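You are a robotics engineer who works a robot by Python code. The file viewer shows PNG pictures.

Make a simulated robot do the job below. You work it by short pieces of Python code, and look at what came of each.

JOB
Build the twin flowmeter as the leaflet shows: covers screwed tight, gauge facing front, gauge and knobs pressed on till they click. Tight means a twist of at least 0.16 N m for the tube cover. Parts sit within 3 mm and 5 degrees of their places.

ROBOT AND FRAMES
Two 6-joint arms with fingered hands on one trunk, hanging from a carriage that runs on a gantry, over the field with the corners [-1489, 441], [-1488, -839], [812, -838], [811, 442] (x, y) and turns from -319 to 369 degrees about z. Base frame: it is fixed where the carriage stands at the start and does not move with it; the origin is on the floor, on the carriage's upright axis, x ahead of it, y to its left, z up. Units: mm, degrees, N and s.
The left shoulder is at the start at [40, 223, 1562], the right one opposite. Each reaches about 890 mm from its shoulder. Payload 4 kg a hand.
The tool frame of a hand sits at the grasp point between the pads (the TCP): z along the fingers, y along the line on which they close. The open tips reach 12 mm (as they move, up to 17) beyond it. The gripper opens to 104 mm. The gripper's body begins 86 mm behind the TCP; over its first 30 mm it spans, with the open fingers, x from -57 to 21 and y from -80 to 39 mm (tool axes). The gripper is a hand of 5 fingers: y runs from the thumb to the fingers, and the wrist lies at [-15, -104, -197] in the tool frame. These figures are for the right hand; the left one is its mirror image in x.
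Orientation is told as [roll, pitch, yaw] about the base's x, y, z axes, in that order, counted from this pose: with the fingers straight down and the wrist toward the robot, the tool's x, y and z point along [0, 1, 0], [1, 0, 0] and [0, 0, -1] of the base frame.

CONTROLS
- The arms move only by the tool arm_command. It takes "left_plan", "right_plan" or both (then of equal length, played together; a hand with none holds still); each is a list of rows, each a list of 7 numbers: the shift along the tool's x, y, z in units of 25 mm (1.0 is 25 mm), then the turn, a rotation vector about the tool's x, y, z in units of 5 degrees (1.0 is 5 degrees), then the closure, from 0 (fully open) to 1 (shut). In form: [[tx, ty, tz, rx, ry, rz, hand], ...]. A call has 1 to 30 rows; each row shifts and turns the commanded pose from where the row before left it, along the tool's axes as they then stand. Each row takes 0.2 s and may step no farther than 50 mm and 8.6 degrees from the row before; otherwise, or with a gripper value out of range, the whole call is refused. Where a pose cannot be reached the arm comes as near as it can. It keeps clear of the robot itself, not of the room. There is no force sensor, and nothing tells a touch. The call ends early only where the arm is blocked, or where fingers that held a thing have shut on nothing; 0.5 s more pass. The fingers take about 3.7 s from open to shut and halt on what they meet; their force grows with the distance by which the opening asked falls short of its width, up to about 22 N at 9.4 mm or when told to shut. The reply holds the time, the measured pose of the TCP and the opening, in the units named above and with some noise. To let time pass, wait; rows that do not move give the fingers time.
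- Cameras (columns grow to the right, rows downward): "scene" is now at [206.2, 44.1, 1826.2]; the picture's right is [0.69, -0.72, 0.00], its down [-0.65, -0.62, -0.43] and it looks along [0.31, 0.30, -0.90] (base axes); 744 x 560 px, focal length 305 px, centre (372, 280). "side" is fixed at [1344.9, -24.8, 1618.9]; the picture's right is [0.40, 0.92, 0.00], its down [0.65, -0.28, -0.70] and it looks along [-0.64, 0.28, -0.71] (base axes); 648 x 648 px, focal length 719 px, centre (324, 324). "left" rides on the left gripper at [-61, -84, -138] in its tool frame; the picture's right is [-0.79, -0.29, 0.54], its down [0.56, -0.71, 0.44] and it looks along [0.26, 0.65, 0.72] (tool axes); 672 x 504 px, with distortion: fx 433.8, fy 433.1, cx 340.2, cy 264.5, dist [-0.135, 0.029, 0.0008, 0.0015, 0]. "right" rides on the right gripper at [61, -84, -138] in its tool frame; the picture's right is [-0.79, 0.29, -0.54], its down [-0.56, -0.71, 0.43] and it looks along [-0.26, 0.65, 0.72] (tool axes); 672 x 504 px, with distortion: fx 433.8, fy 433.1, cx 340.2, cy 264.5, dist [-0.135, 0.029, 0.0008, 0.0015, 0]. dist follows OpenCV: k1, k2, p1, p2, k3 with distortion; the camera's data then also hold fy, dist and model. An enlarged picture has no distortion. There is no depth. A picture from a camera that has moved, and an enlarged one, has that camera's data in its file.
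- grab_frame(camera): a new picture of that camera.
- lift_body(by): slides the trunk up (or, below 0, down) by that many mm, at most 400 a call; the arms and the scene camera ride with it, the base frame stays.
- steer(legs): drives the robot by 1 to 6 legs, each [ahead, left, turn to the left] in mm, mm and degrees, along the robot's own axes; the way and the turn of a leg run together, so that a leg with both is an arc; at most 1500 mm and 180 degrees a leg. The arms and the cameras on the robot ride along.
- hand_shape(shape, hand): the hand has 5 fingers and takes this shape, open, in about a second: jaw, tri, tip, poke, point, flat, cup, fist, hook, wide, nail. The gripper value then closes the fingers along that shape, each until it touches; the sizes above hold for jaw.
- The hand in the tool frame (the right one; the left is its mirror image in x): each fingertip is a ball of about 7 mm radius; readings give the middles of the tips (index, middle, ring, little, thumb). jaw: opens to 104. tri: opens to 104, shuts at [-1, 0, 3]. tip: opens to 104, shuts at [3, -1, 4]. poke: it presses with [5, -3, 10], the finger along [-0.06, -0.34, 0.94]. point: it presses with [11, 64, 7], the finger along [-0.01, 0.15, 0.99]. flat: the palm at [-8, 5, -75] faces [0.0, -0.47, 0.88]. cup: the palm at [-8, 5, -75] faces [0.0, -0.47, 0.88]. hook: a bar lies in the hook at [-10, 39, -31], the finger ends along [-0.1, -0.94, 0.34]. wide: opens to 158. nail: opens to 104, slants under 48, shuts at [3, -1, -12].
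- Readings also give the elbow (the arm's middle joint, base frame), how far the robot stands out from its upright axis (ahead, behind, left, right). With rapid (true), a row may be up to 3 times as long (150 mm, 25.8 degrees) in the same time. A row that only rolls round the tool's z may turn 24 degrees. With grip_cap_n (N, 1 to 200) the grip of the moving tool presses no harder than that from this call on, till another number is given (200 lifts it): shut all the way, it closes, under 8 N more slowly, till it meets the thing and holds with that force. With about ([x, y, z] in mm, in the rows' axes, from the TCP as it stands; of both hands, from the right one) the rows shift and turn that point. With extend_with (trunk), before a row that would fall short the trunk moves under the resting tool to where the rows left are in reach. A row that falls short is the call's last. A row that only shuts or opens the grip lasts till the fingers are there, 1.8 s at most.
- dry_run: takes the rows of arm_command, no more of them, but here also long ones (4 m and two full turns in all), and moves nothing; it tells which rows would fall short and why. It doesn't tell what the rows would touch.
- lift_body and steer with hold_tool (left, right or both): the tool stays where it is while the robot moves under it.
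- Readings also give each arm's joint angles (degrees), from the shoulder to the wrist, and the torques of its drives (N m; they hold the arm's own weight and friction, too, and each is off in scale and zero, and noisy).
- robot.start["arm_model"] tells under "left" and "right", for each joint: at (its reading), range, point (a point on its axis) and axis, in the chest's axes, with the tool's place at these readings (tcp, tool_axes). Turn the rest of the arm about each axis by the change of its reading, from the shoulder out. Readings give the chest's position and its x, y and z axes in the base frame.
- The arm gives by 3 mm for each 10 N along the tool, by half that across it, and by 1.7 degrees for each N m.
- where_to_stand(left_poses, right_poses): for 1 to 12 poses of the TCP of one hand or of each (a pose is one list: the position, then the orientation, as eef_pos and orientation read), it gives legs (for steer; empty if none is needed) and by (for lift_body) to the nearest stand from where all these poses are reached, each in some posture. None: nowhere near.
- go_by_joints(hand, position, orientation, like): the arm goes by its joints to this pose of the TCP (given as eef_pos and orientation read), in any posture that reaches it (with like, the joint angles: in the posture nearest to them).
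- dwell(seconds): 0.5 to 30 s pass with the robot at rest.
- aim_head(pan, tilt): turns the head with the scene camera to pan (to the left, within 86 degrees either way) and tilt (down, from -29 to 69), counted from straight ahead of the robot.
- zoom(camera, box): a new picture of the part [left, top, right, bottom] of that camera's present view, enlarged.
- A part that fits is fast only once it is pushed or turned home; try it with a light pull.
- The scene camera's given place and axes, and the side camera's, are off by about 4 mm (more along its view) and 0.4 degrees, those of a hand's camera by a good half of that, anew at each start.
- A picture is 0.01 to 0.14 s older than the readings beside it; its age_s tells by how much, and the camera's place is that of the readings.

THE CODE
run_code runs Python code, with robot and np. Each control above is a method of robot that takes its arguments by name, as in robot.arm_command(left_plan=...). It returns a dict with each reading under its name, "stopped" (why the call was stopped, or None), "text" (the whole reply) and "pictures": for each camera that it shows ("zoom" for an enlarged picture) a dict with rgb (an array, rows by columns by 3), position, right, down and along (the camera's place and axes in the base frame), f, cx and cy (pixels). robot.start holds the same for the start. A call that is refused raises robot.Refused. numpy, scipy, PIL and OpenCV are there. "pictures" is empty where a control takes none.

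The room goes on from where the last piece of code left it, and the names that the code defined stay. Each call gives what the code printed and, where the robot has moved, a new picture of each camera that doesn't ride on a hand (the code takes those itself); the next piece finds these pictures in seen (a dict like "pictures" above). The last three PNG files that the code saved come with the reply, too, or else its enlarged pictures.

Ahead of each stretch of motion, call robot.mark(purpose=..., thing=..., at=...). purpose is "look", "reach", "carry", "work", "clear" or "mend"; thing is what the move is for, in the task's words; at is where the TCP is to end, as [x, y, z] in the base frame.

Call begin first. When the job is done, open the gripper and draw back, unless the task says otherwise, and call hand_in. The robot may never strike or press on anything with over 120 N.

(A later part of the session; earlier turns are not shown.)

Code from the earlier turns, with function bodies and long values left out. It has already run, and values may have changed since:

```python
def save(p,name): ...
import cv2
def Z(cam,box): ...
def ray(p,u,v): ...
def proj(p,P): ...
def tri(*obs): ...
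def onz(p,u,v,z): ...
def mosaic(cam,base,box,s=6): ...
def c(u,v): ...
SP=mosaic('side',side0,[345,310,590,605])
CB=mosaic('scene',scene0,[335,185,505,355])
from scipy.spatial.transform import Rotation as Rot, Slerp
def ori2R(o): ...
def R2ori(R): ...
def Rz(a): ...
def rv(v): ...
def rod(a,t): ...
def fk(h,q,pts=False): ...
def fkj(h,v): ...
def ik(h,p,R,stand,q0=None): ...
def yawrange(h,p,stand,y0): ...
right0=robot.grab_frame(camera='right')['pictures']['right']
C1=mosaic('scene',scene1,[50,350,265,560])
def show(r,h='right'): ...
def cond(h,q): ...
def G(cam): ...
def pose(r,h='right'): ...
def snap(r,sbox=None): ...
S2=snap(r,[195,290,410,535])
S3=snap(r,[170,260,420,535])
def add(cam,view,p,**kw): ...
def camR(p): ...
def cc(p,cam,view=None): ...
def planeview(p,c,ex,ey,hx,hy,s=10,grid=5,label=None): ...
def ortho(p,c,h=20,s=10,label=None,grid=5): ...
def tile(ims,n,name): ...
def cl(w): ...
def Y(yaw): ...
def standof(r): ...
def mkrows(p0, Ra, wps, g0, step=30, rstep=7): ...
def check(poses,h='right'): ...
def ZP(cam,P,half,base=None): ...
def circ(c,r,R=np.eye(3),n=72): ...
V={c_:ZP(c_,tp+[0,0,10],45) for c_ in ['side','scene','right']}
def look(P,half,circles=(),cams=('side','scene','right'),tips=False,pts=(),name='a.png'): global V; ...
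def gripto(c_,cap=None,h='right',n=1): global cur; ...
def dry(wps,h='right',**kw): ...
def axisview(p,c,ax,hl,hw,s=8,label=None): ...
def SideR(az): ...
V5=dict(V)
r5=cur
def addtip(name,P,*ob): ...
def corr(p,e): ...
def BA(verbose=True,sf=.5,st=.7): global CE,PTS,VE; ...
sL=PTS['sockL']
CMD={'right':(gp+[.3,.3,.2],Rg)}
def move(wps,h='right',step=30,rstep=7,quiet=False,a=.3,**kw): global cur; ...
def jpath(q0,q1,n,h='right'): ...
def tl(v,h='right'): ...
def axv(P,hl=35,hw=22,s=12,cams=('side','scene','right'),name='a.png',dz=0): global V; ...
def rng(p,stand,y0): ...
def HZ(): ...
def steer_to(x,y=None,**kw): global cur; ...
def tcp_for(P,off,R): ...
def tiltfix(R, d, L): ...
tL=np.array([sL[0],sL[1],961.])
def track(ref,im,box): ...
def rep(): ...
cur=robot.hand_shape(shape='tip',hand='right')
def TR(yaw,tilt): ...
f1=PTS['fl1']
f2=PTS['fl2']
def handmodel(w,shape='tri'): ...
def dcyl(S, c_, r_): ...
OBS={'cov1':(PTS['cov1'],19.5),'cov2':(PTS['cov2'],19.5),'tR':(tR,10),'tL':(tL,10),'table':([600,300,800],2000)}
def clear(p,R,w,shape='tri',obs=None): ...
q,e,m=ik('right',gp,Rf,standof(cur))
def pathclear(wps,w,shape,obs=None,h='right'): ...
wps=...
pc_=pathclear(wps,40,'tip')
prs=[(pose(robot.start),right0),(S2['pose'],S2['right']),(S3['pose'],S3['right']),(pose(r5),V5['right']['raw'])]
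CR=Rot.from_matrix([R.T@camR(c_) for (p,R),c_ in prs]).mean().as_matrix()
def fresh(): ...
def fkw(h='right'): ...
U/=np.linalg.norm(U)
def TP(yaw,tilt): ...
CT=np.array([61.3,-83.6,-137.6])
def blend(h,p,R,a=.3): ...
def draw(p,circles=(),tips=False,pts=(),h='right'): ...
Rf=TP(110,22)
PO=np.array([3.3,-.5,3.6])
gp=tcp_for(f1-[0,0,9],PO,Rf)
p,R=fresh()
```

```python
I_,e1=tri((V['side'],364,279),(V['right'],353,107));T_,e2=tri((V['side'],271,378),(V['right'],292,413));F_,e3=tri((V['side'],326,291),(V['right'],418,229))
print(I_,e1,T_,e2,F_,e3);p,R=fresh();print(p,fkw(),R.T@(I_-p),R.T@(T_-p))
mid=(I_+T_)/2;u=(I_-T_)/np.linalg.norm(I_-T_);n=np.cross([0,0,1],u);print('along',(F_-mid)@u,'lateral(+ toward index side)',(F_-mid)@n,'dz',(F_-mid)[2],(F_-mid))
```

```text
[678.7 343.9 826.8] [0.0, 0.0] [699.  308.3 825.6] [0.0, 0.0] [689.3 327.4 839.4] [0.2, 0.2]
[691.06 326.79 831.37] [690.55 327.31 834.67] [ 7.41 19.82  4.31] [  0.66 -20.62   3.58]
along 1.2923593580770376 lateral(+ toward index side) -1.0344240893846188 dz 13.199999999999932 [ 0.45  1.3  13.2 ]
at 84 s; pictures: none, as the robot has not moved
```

```python
p0,Ra=CMD['right']
move([(p0+[.1,1.1,2.5],None,cl(19))],a=0,grip_cap_n=4)
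gripto(cl(3),4)
look(f1-[0,0,12],30,[(f1,4.9)],tips=True,cams=('side','right'),name='b.png')
h0=HZ()
robot.mark(purpose='carry',thing='first red float',at=[395,291,978])
move([(CMD['right'][0]+[0,0,6],None,None,2)],a=0)
h1=HZ();tile([h0['rgb'],h1['rgb']],2,'c.png')
axv(f1,30,25,10,cams=('side','right'),dz=-15)
```

```text
t 84.3 stopped None pos [691.1, 328.8, 835.8] ori [-21.7, -6.3, 111.4] w 21.7
  q [17.3, 24.4, 0.0, 56.5, 41.4, -30.6, -53.0] tau [9.45, 9.22, -2.68, 6.42, -0.37, 0.89, -0.03] chest [174.3, -230.7, 1420.4] [176.3, -227.2, 89.5]
  tips [[6.8, 15.7, 4.1], [-10.1, -2.7, -48.0], [-26.6, -7.6, -56.5], [-41.9, -9.7, -63.1], [0.4, -16.9, 3.0]]
  err [ 0.06  0.02 -0.94] margin [48. 47.] rows 1
t 85.6 stopped None pos [691.1, 328.7, 835.7] ori [-21.7, -6.2, 111.3] w 9.6
  q [17.2, 24.4, 0.0, 56.5, 41.5, -30.6, -53.0] tau [9.4, 9.76, -2.31, 6.88, -0.4, 0.93, 0.06] chest [174.3, -230.7, 1420.4] [176.3, -227.2, 89.5]
  tips [[5.7, 9.8, 3.8], [-10.1, -3.2, -52.0], [-25.4, -6.6, -59.3], [-42.3, -9.6, -65.0], [0.7, -12.5, 2.2]]
t 86.7 stopped None pos [690.9, 328.6, 843.1] ori [-21.7, -6.3, 111.4] w 9.5
  q [16.6, 24.7, 0.0, 58.3, 40.4, -31.5, -51.3] tau [9.22, 10.28, -2.3, 6.37, -0.39, 1.07, 0.0] chest [174.3, -230.7, 1420.4] [176.3, -227.2, 89.5]
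  tips [[5.7, 9.8, 3.8], [-10.2, -3.9, -54.5], [-27.0, -6.0, -61.6], [-41.9, -9.9, -68.1], [0.7, -12.5, 2.2]]
  err [-0.14 -0.18  0.36] margin [48. 48.] rows 3
side right= [0.47 0.88] elev 47
right right= [ 0.89 -0.45] elev 39
at 87 s; pictures: scene, side, b.png, c.png, a.png
```

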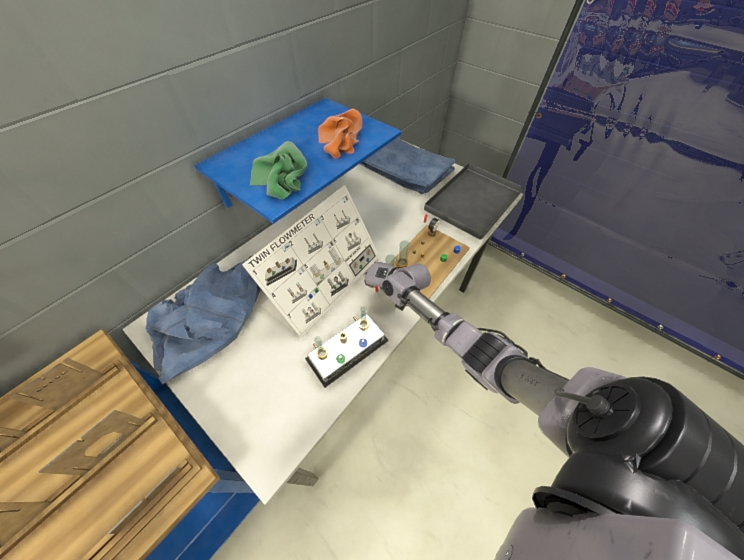

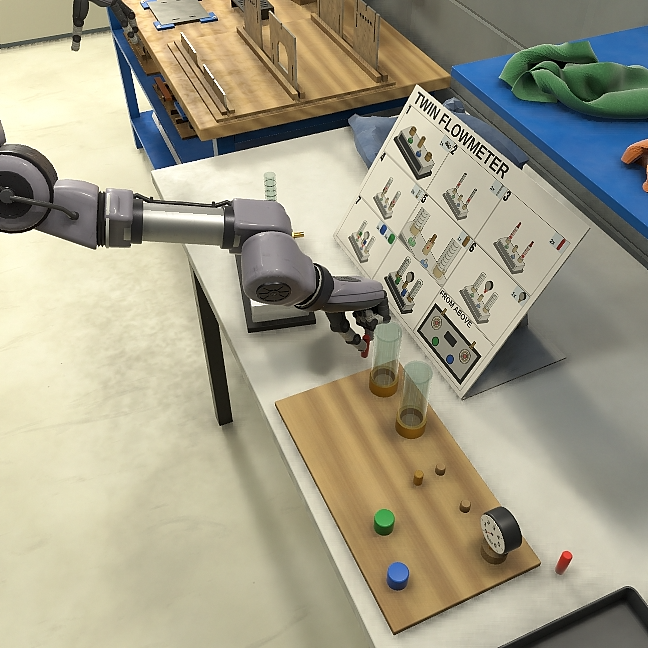

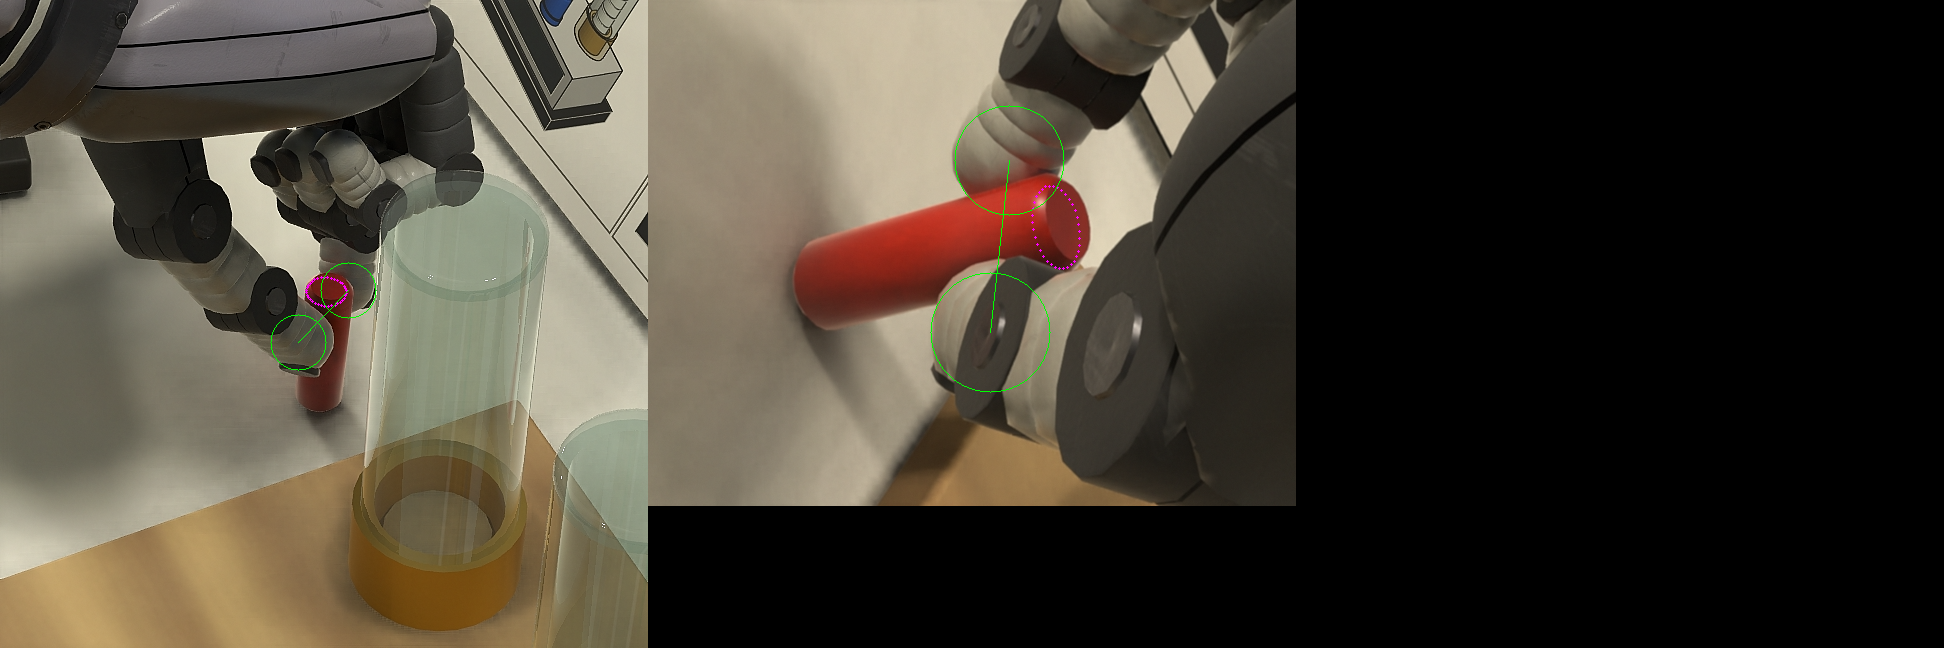

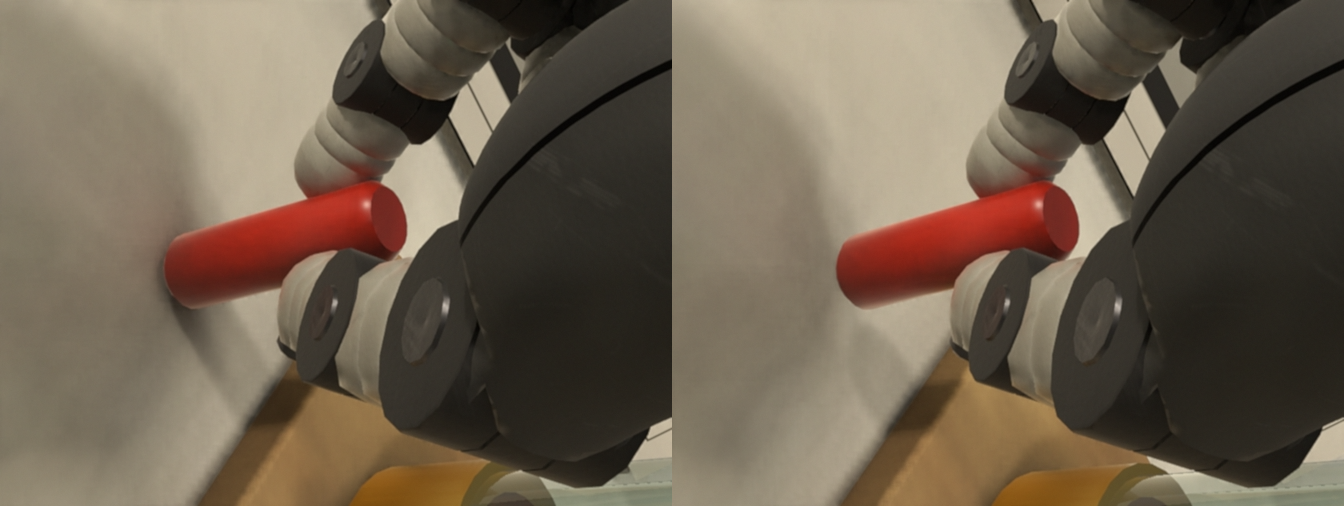

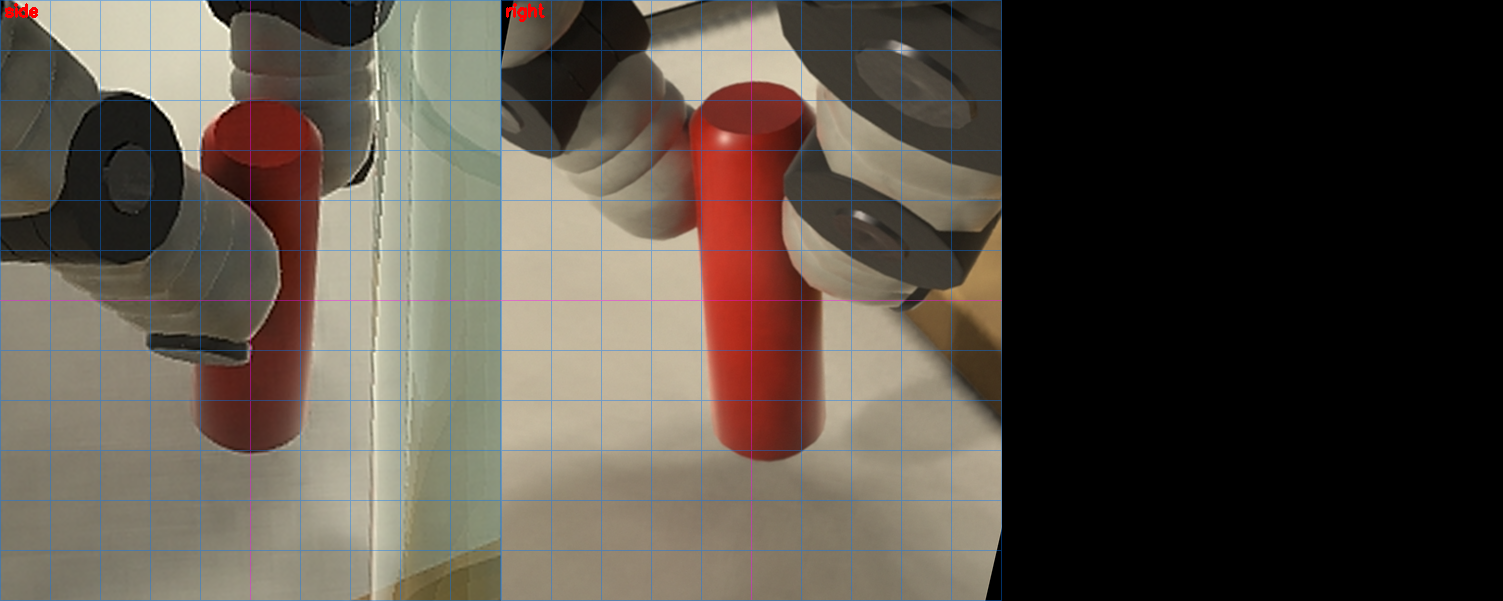

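```python
def solve2(a,va,b,vb): return np.linalg.solve(np.array([a,b],float),[va,vb])
p0,Ra=CMD['right']
foot=Ra.T@(np.r_[f1[:2]+[1.8,-.85],806.3]-p0);Rv=tiltfix(Ra,-solve2([.47,.88],-1.1,[.89,-.45],1.7),38)
Re=Rz(26)@Rv;pe=tcp_for(tL+[0,0,5],foot,Re);print(foot,pe,ik('right',pe,Re,standof(cur)))
wps=[(p0+[-3,0,30],None,None,15),(p0+[-25,-3,110],Rv,None,28),([610,318,1000],Rz(5)@Rv,None,28),([500,305,1020],Rz(17)@Rv,None,30),(pe+[25,3,12],Rz(25)@Rv,None,27),(pe,Re,None,10)]
pc_=pathclear(wps,10,'tip');print(pc_);assert min(pc_.values())>8
move(wps,a=.5)
h2=HZ();tile([h1['rgb'],h2['rgb']],2,'c.png')
axv(tL,30,20,12,dz=12)
```

```text
[13.88 -6.07 33.21] [ 395.94  292.2  1002.49] (array([  3.9 ,  -0.62,   0.  , 113.06,  20.52, -70.83, -52.08]), 7.268258607666134e-05, 22.380519702872693)
{'cov1': 14, 'cov2': 93, 'tR': 50, 'tL': 28, 'table': 40}
t 90.9 stopped None pos [395.0, 291.8, 1000.0] ori [-21.2, -9.4, 137.5] w 8.0
  q [4.0, -1.1, 0.0, 112.8, 20.0, -70.8, -52.5] tau [8.09, 0.41, -2.51, 7.35, -0.14, 0.83, 0.1] chest [174.3, -230.7, 1420.4] [176.3, -227.2, 89.5]
  tips [[5.7, 9.8, 3.8], [-10.2, -3.9, -54.5], [-27.0, -6.0, -61.6], [-41.9, -9.9, -68.1], [0.7, -12.5, 2.2]]
  err [-0.94 -0.4  -2.49] margin [22. 52.] rows 19
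side right= [0.32 0.95] elev 33
scene right= [ 0.89 -0.46] elev 64
right right= [ 1. -0.] elev 40
at 91 s; pictures: scene, side, c.png, a.png
```

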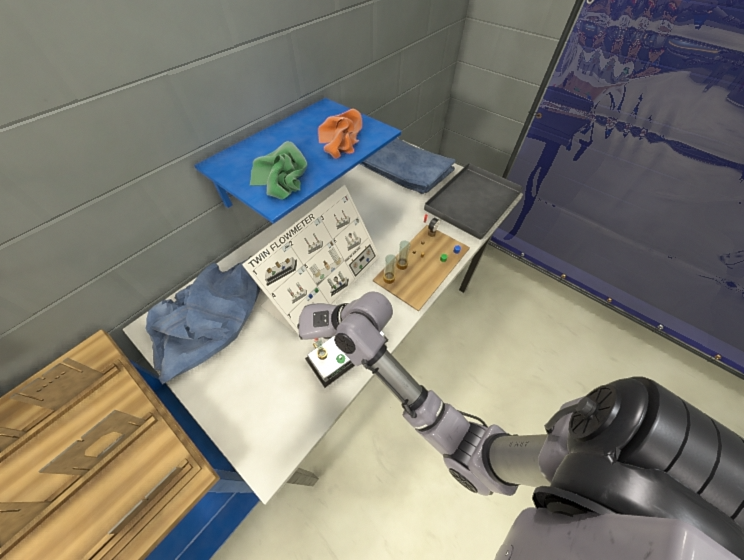

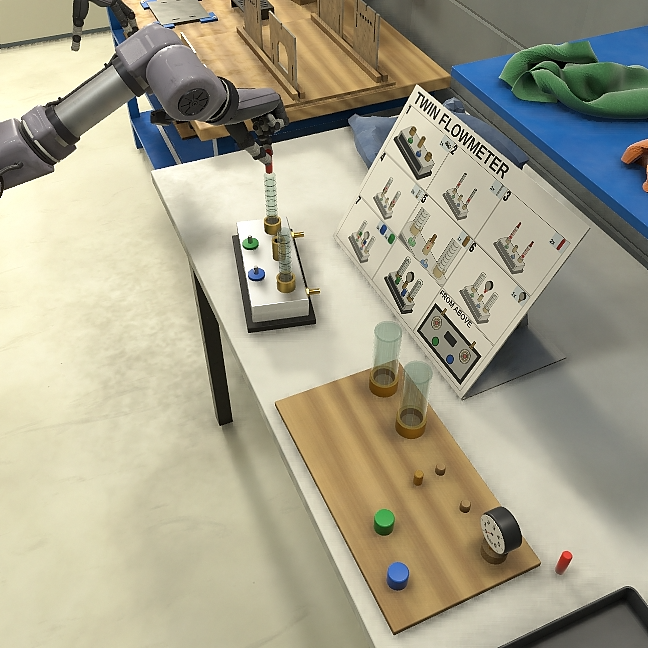

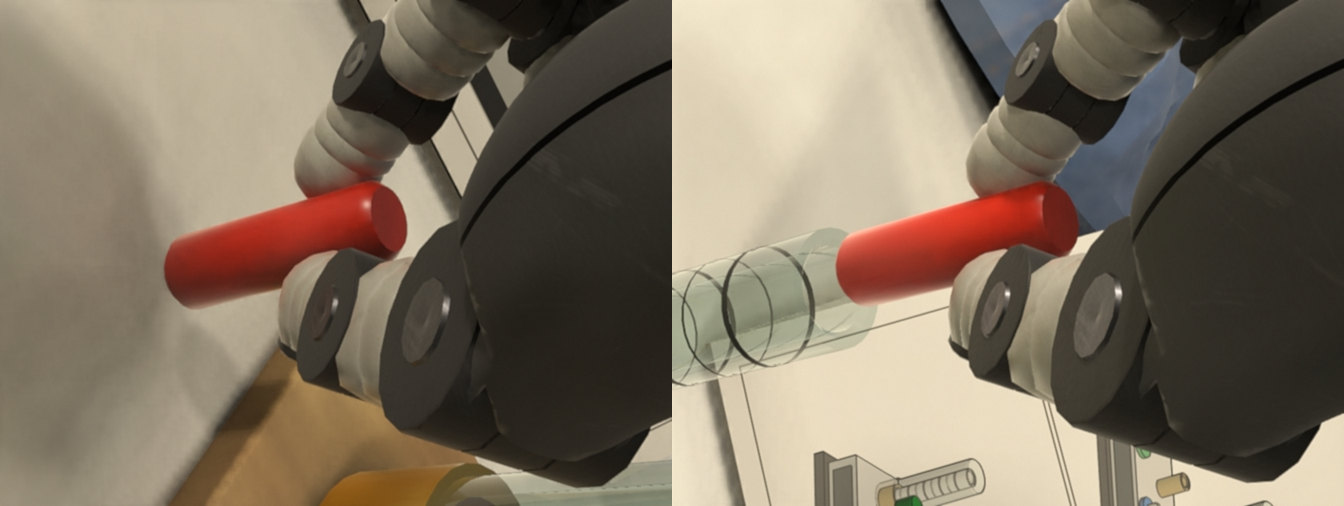

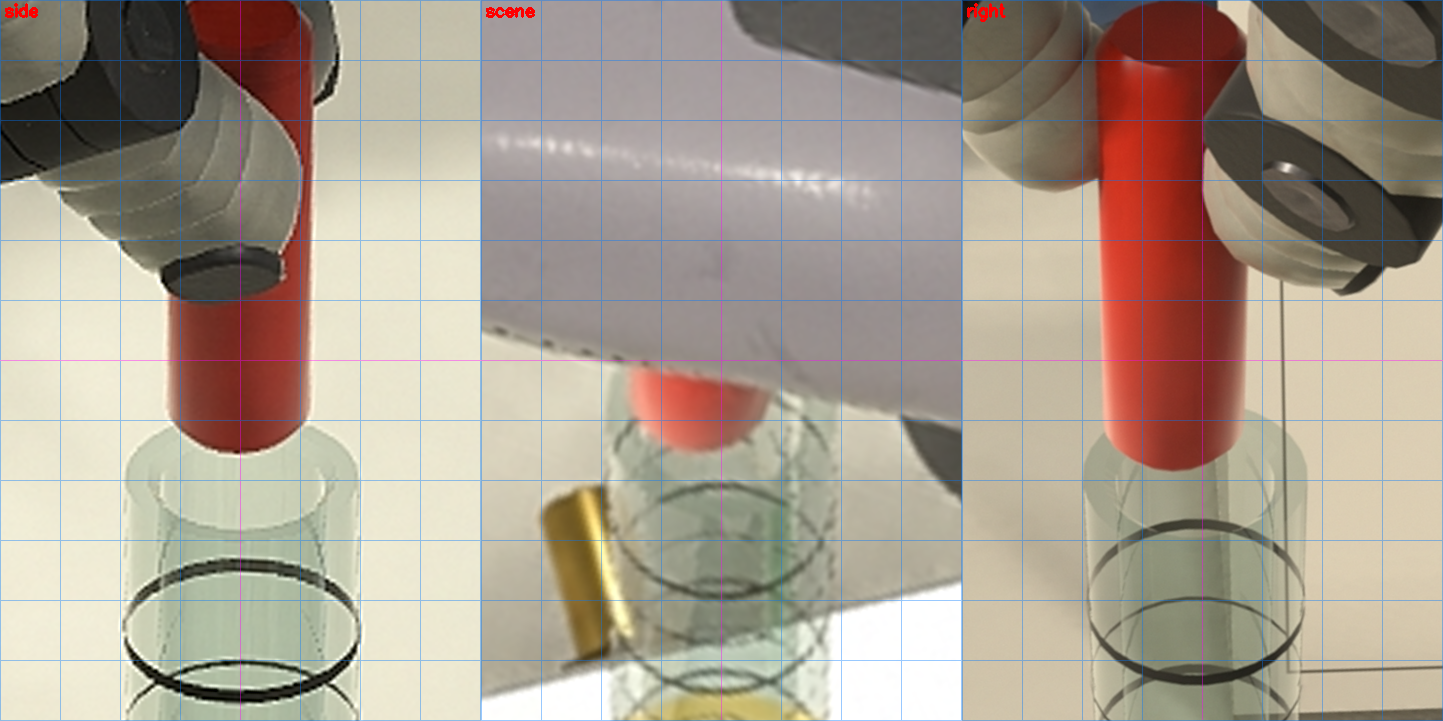

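```python
p0,Ra=CMD['right']
move([(p0+[1.85,-.4,-1],None,None,1.1),(p0+[1.85,-.4,-9],None,None,2.7)],a=0)
axv(tL,30,20,12,dz=5,cams=('side','right'))
```

```text
t 92.2 stopped None pos [397.5, 292.5, 992.1] ori [-21.2, -9.3, 137.5] w 8.7
  q [3.4, -0.5, 0.0, 111.7, 20.7, -69.2, -52.8] tau [7.06, 0.91, -3.04, 7.44, -0.2, 1.08, 0.12] chest [174.3, -230.7, 1420.4] [176.3, -227.2, 89.5]
  tips [[5.7, 9.8, 3.8], [-10.2, -3.9, -54.5], [-27.0, -6.0, -61.6], [-41.9, -9.9, -68.1], [0.7, -12.5, 2.2]]
  err [0.29 0.53 0.25] margin [22. 88.] rows 5
side right= [0.32 0.95] elev 33
right right= [1.   0.01] elev 39
at 92 s; pictures: scene, side, a.png
```

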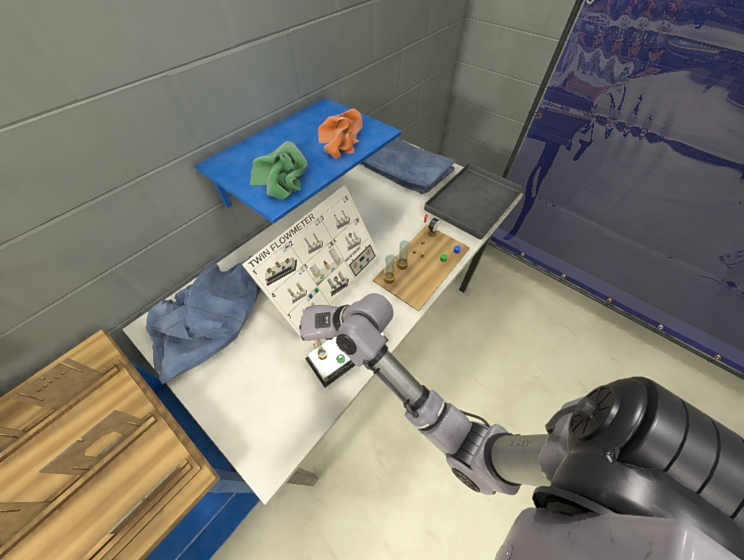

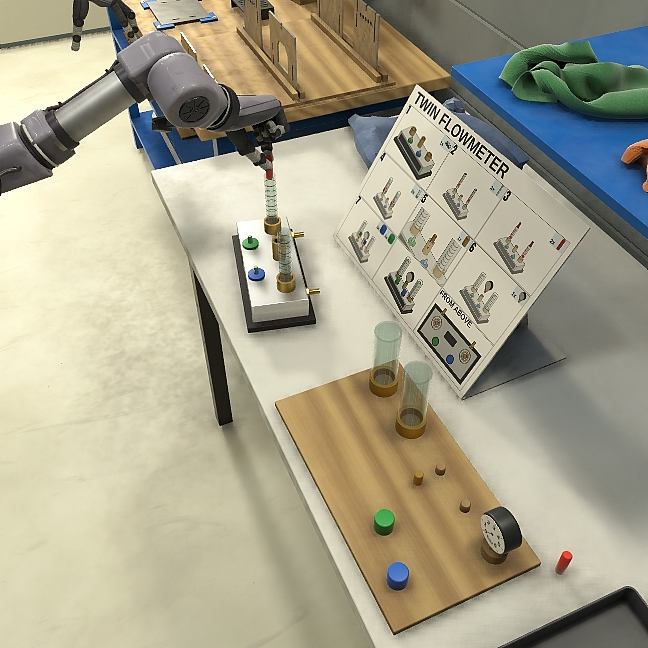

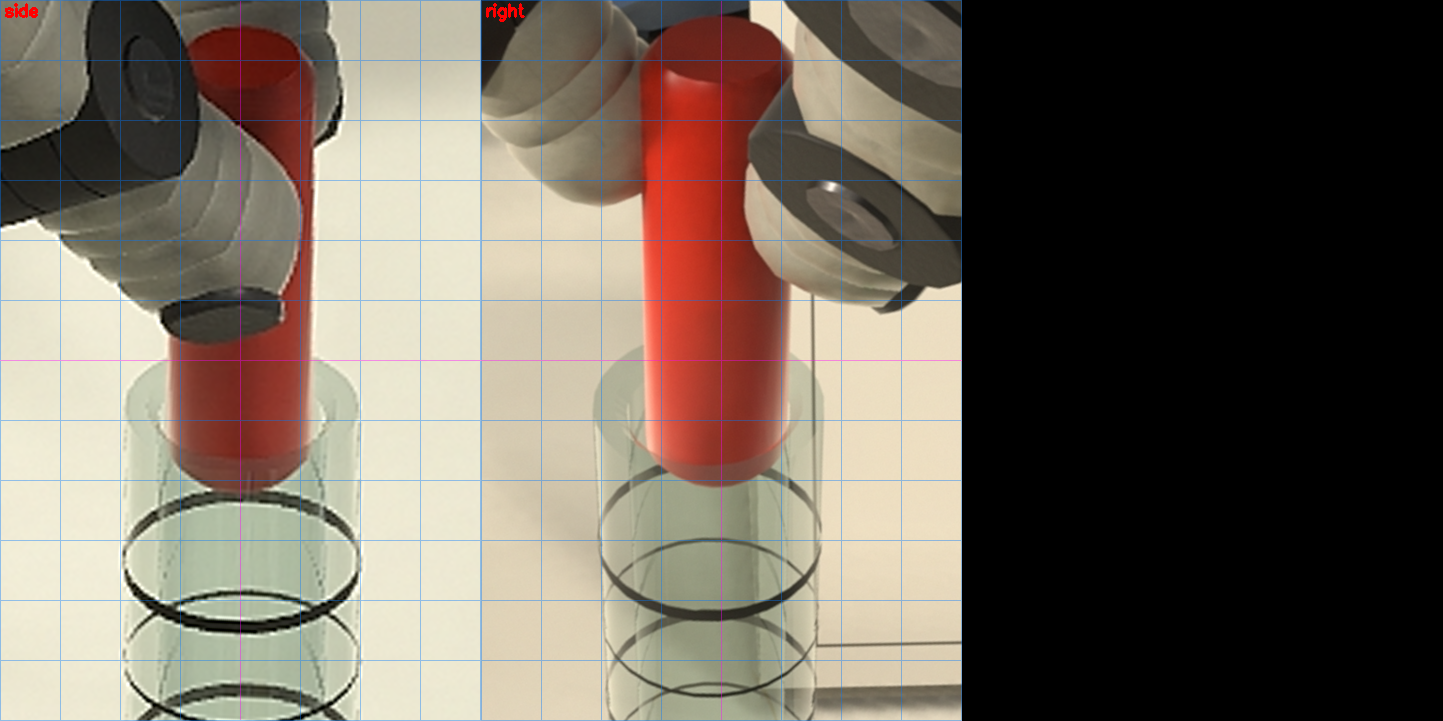

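```python
p0,Ra=CMD['right']
move([(p0+[-.5,0,-12.5],None,None,4.2)],a=0)
robot.mark(purpose='clear',thing='first red float',at=[420,295,1015])
gripto(cl(26))
look(sL+[0,0,45],65,[(tL,9.7),(sL+[0,0,20],4.9)],cams=('side','right'))
sp=cc(SP,'side','side');r2=cc(S2['RM'],'right','r2');c1=cc(C1,'scene','s1');cb=cc(CB,'scene','s0')
GF,e=tri((sp,882,1345),(r2,583,1161),(c1,227,254),(cb,790,120));print(GF,e)
tile([planeview(p,GF,[1,0,0],[0,0,1],35,60,6,5) for p in (sp,r2,c1)]+[ortho(r2,GF+[0,0,0],35,6)],4,'b.png')
```

```text
t 93.3 stopped None pos [397.5, 293.0, 979.6] ori [-21.2, -9.3, 137.4] w 8.8
  q [2.9, -0.4, 0.0, 110.1, 21.1, -67.2, -53.6] tau [7.02, -0.36, -2.29, 8.2, -0.34, 0.94, -0.06] chest [174.4, -230.7, 1420.4] [176.3, -227.2, 89.5]
  tips [[5.7, 9.8, 3.8], [-10.2, -3.9, -54.5], [-27.0, -6.0, -61.6], [-41.9, -9.9, -68.1], [0.7, -12.5, 2.2]]
  err [0.79 1.03 0.25] margin [23. 90.] rows 3
t 94.8 stopped None pos [398.6, 291.3, 979.6] ori [-21.2, -9.3, 137.5] w 25.1
  q [2.8, -0.5, 0.0, 110.2, 21.0, -67.2, -53.7] tau [7.73, 0.49, -2.75, 7.34, -0.3, 0.93, 0.08] chest [174.3, -230.7, 1420.4] [176.3, -227.2, 89.5]
  tips [[5.8, 18.7, 4.8], [-9.6, -4.8, -47.5], [-26.4, -7.9, -56.0], [-42.5, -9.8, -62.5], [0.1, -21.4, 3.7]]
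[1042.3  316.8  864.3] [0.3, 0.4, 0.3, 0.8]
at 95 s; pictures: scene, side, a.png, b.png
```

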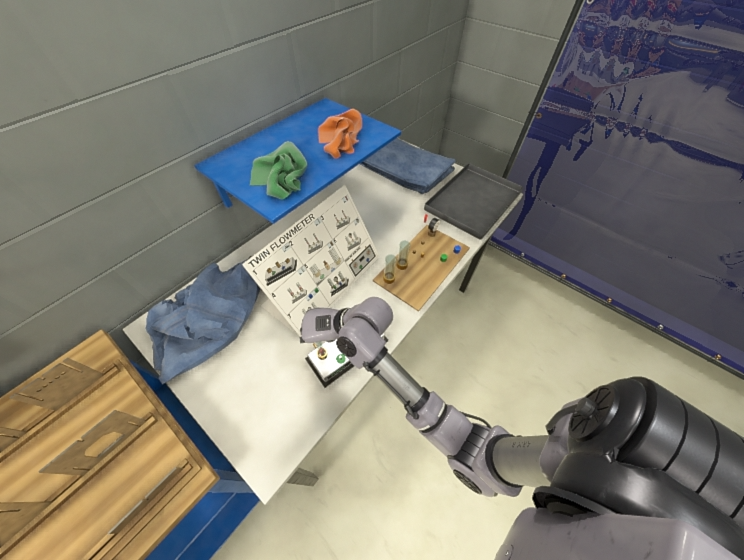

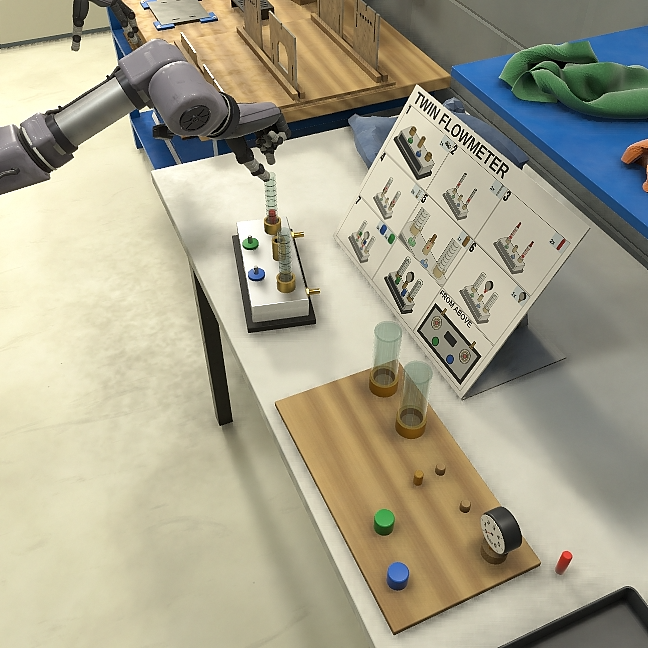

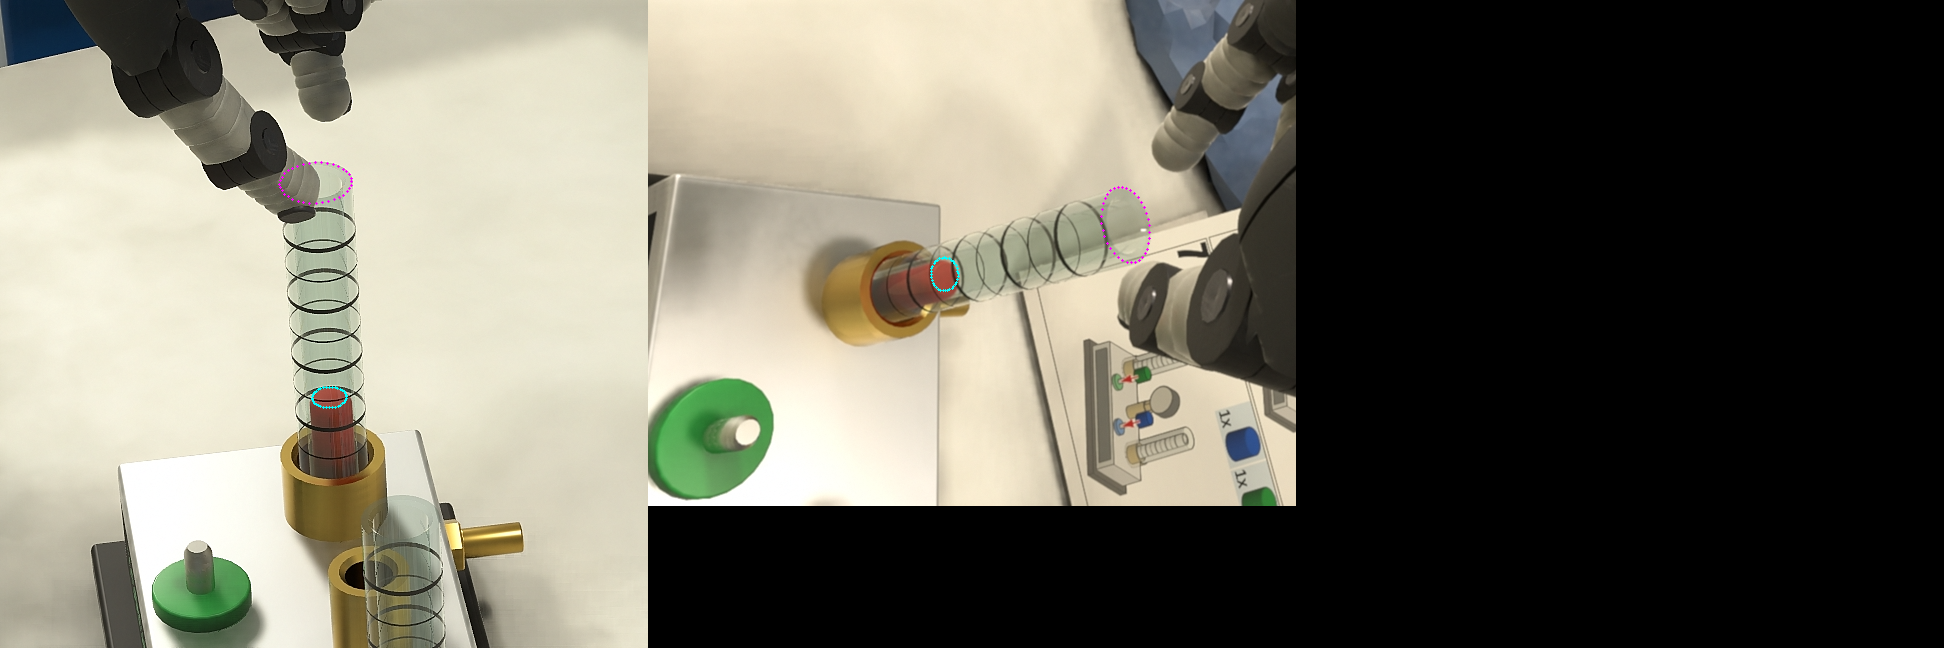

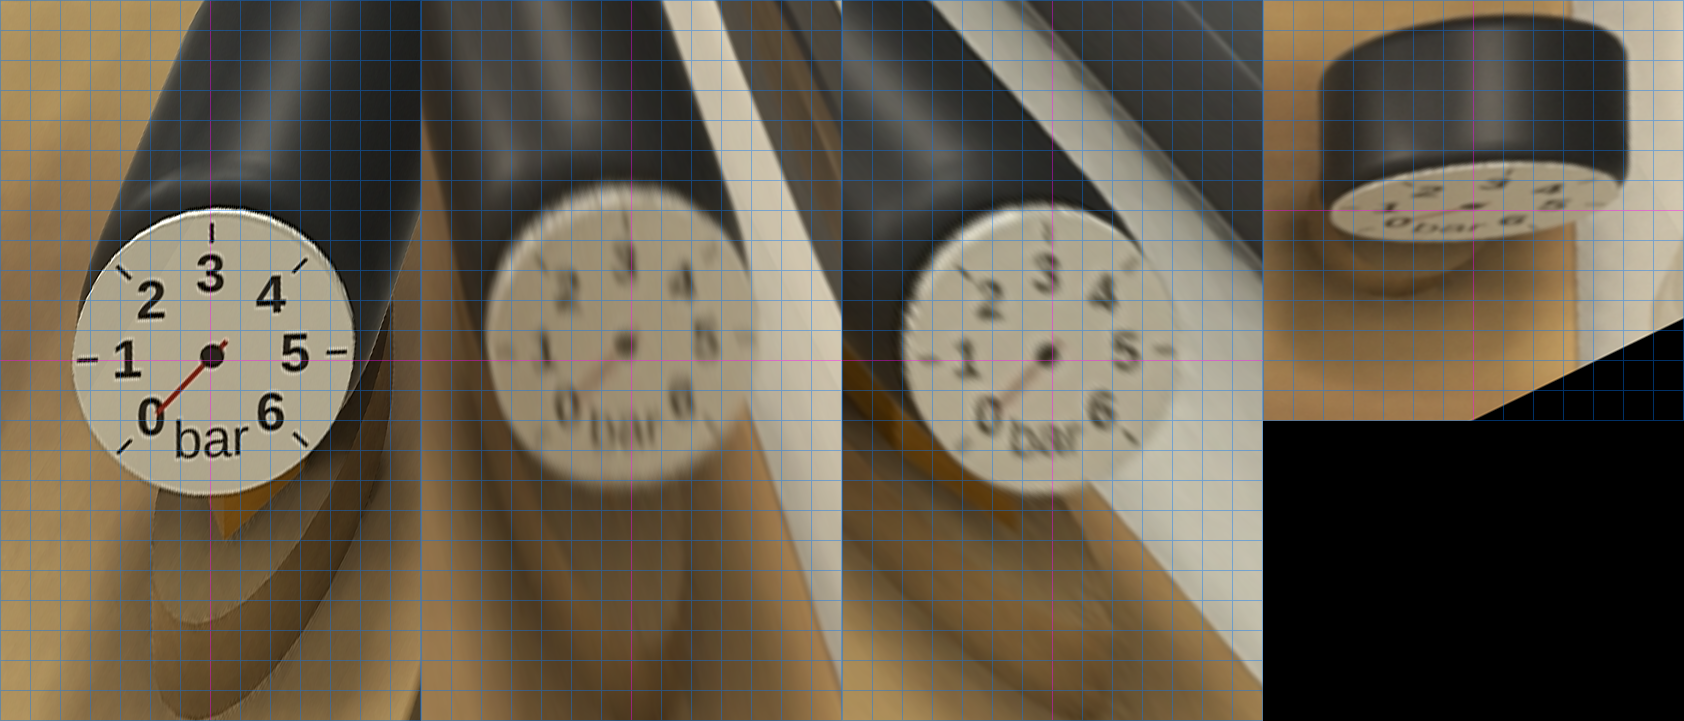

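```python
GC=np.array([1042.3,329.5,865.]);OBS['g1']=(GC+[13,0,26],16);OBS['g2']=(GC+[-13,0,26],16)
Rf=TP(110,15);PO=np.array([3.2,-1,3.5]);gp=tcp_for(f2-[0,0,9],PO,Rf);st2=(630,-170,89.5,1420)
q,e,m=ik('right',gp,Rf,st2);print(q,e,cond('right',q),clear(gp,Rf,26,'tip'));assert e<.1
s=standof(cur);dS=np.array([st2[0]-s[0],st2[1]-s[1],0])
p0,Ra=CMD['right']
robot.mark(purpose='reach',thing='second red float',at=gp.round().tolist())
move([(p0+[3,0,18],None,None),(np.array([gp[0],gp[1]-10,1000])-dS,Rf,None,36)],a=.6)
steer_to(*st2[:2])
wps=[(gp+[0,0,70],Rf,None,32),(gp+[0,0,24],Rf,None,16)]
pc_=pathclear(wps,26,'tip');print(pc_);assert min(pc_.values())>8
move(wps,a=.7)
look(f2,35,[(f2,4.9)],tips=True)
```

```text
[ 17.68  20.82   0.    59.84  37.38 -37.46 -45.85] 0.008719685476392852 58.48473386811117 {'cov1': 242, 'cov2': 166, 'tR': 460, 'tL': 607, 'table': 22, 'g1': 14, 'g2': 34}
t 96.9 stopped None pos [638.6, 324.1, 1000.1] ori [-14.4, -5.0, 110.6] w 25.1
  q [10.9, 31.4, 0.0, 93.8, 33.8, -60.0, -23.7] tau [8.46, 10.53, -2.35, 6.67, -0.74, 1.07, 0.05] chest [174.2, -230.7, 1420.4] [176.3, -227.2, 89.5]
  tips [[5.8, 18.7, 4.8], [-9.6, -4.8, -47.5], [-26.3, -6.5, -55.2], [-42.5, -9.8, -62.5], [0.1, -21.4, 3.7]]
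  err [ 2.7  -0.44  0.1 ] margin [23. 89.] rows 8
t 99.7 stopped None pos [1092.8, 383.2, 1000.4] ori [-14.7, -5.0, 110.7] w 25.1
  q [10.8, 31.3, 0.0, 94.0, 33.5, -60.0, -23.7] tau [8.67, 9.61, -2.27, 7.13, -0.77, 1.0, 0.12] chest [630.0, -171.1, 1419.0] [630.4, -172.4, 89.5]
  tips [[5.8, 18.7, 4.8], [-9.6, -4.8, -47.5], [-26.3, -6.5, -55.2], [-42.5, -9.8, -62.5], [0.1, -21.4, 3.7]]
{'cov1': 246, 'cov2': 170, 'tR': 461, 'tL': 607, 'table': 46, 'g1': 21, 'g2': 42}
t 101.3 stopped None pos [1091.7, 394.9, 860.0] ori [-14.7, -5.0, 110.7] w 25.1
  q [15.9, 21.8, 0.0, 66.3, 34.9, -41.1, -41.1] tau [9.37, 8.19, -2.36, 7.98, -0.54, 0.93, 0.01] chest [631.6, -171.6, 1419.9] [630.9, -172.4, 89.5]
  tips [[5.8, 18.7, 4.8], [-9.6, -4.8, -47.5], [-26.3, -6.5, -55.2], [-42.5, -9.8, -62.5], [0.1, -21.4, 3.7]]
  err [ 0.1  -0.34  1.22] margin [45. 66.] rows 6
at 101 s; pictures: scene, side, a.png
```

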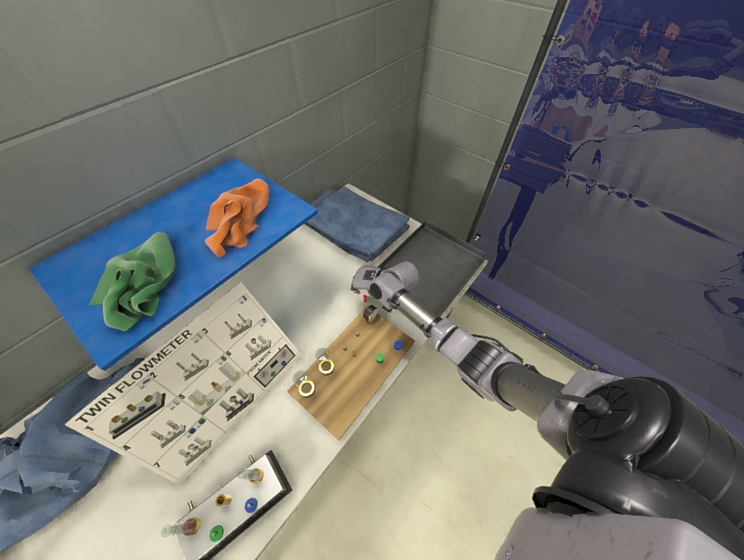

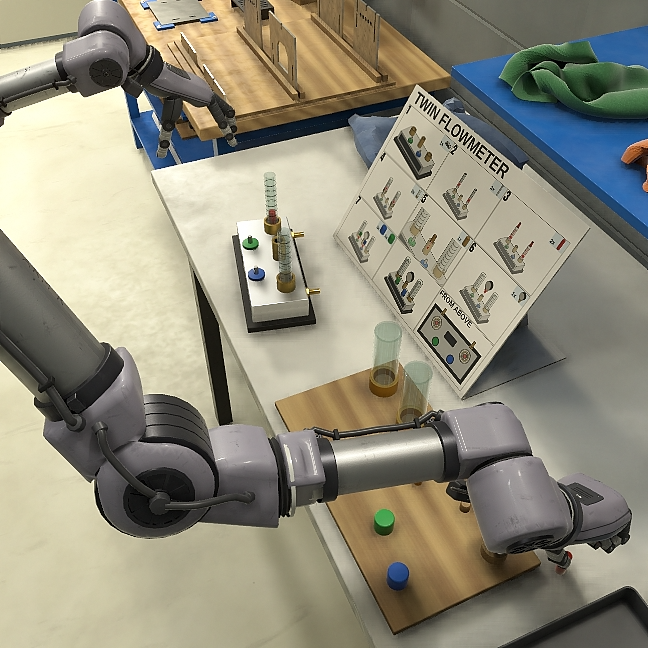

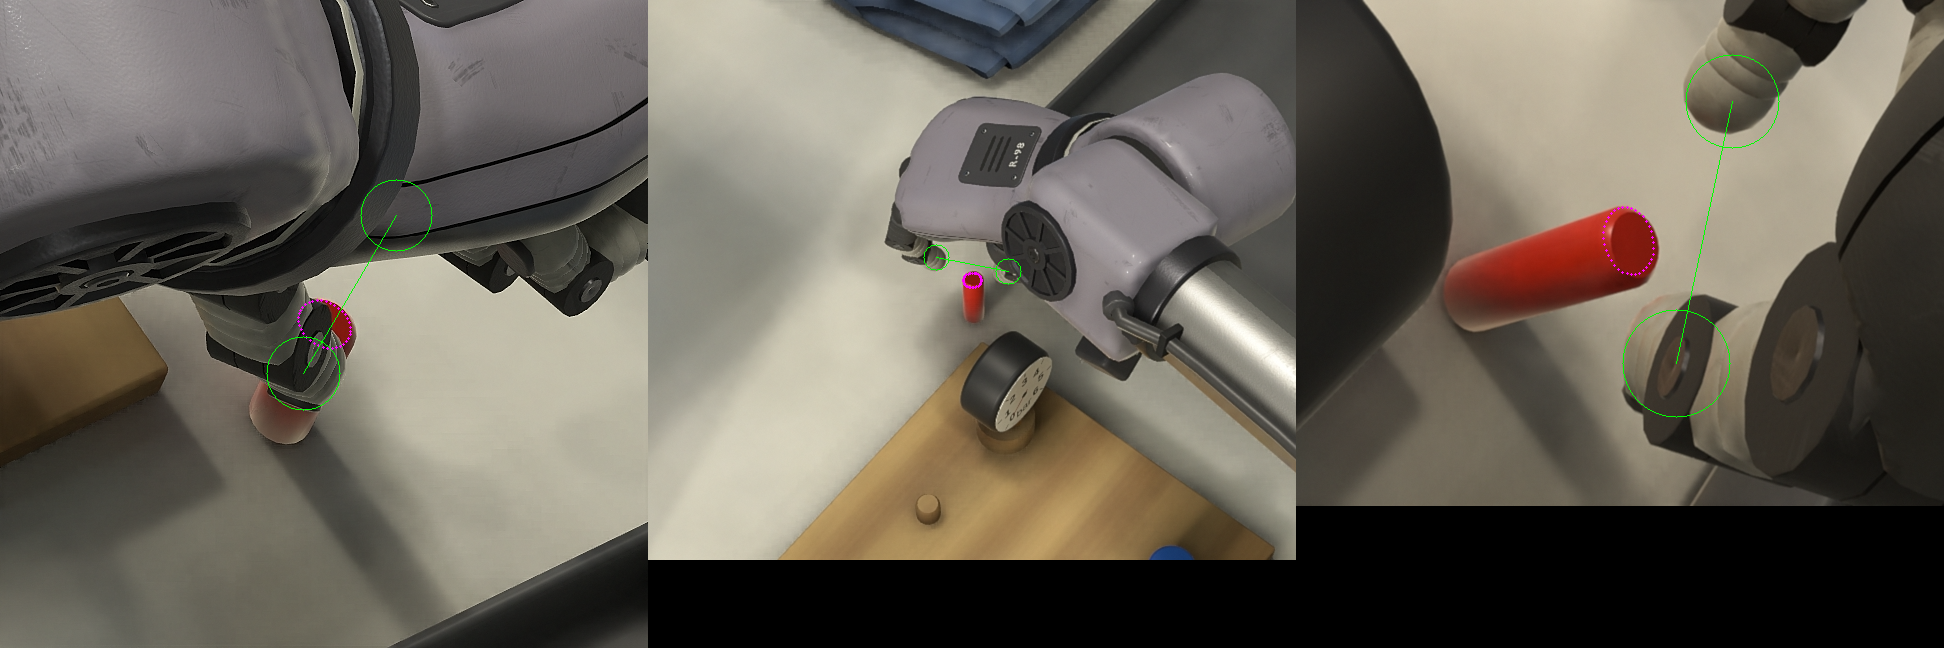

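```python
PO=np.array([3.3,-.4,3.6]);gp=tcp_for(f2-[0,0,9],PO,Rf)
move([(gp,Rf,None,8)],a=.5)
look(f2-[0,0,12],30,[(f2,4.9)],tips=True,pts=[f2-[0,0,9]])
p,R=fresh();print(R.T@(f2-[0,0,9]-p),p-gp)
```

```text
t 102.5 stopped None pos [1092.2, 395.2, 835.6] ori [-14.8, -5.0, 110.7] w 25.1
  q [17.6, 20.8, 0.0, 60.0, 37.1, -37.4, -45.5] tau [9.81, 8.16, -3.2, 7.33, -0.51, 0.94, -0.03] chest [631.6, -171.6, 1419.9] [630.9, -172.4, 89.5]
  tips [[5.8, 18.7, 4.8], [-9.6, -4.8, -47.5], [-26.3, -6.5, -55.2], [-42.5, -9.8, -62.5], [0.1, -21.4, 3.7]]
  err [0.32 0.5  0.75] margin [44. 59.] rows 4
[ 3.26 -0.    2.71] [ 0.28 -0.24 -0.9 ]
at 103 s; pictures: scene, side, a.png
```

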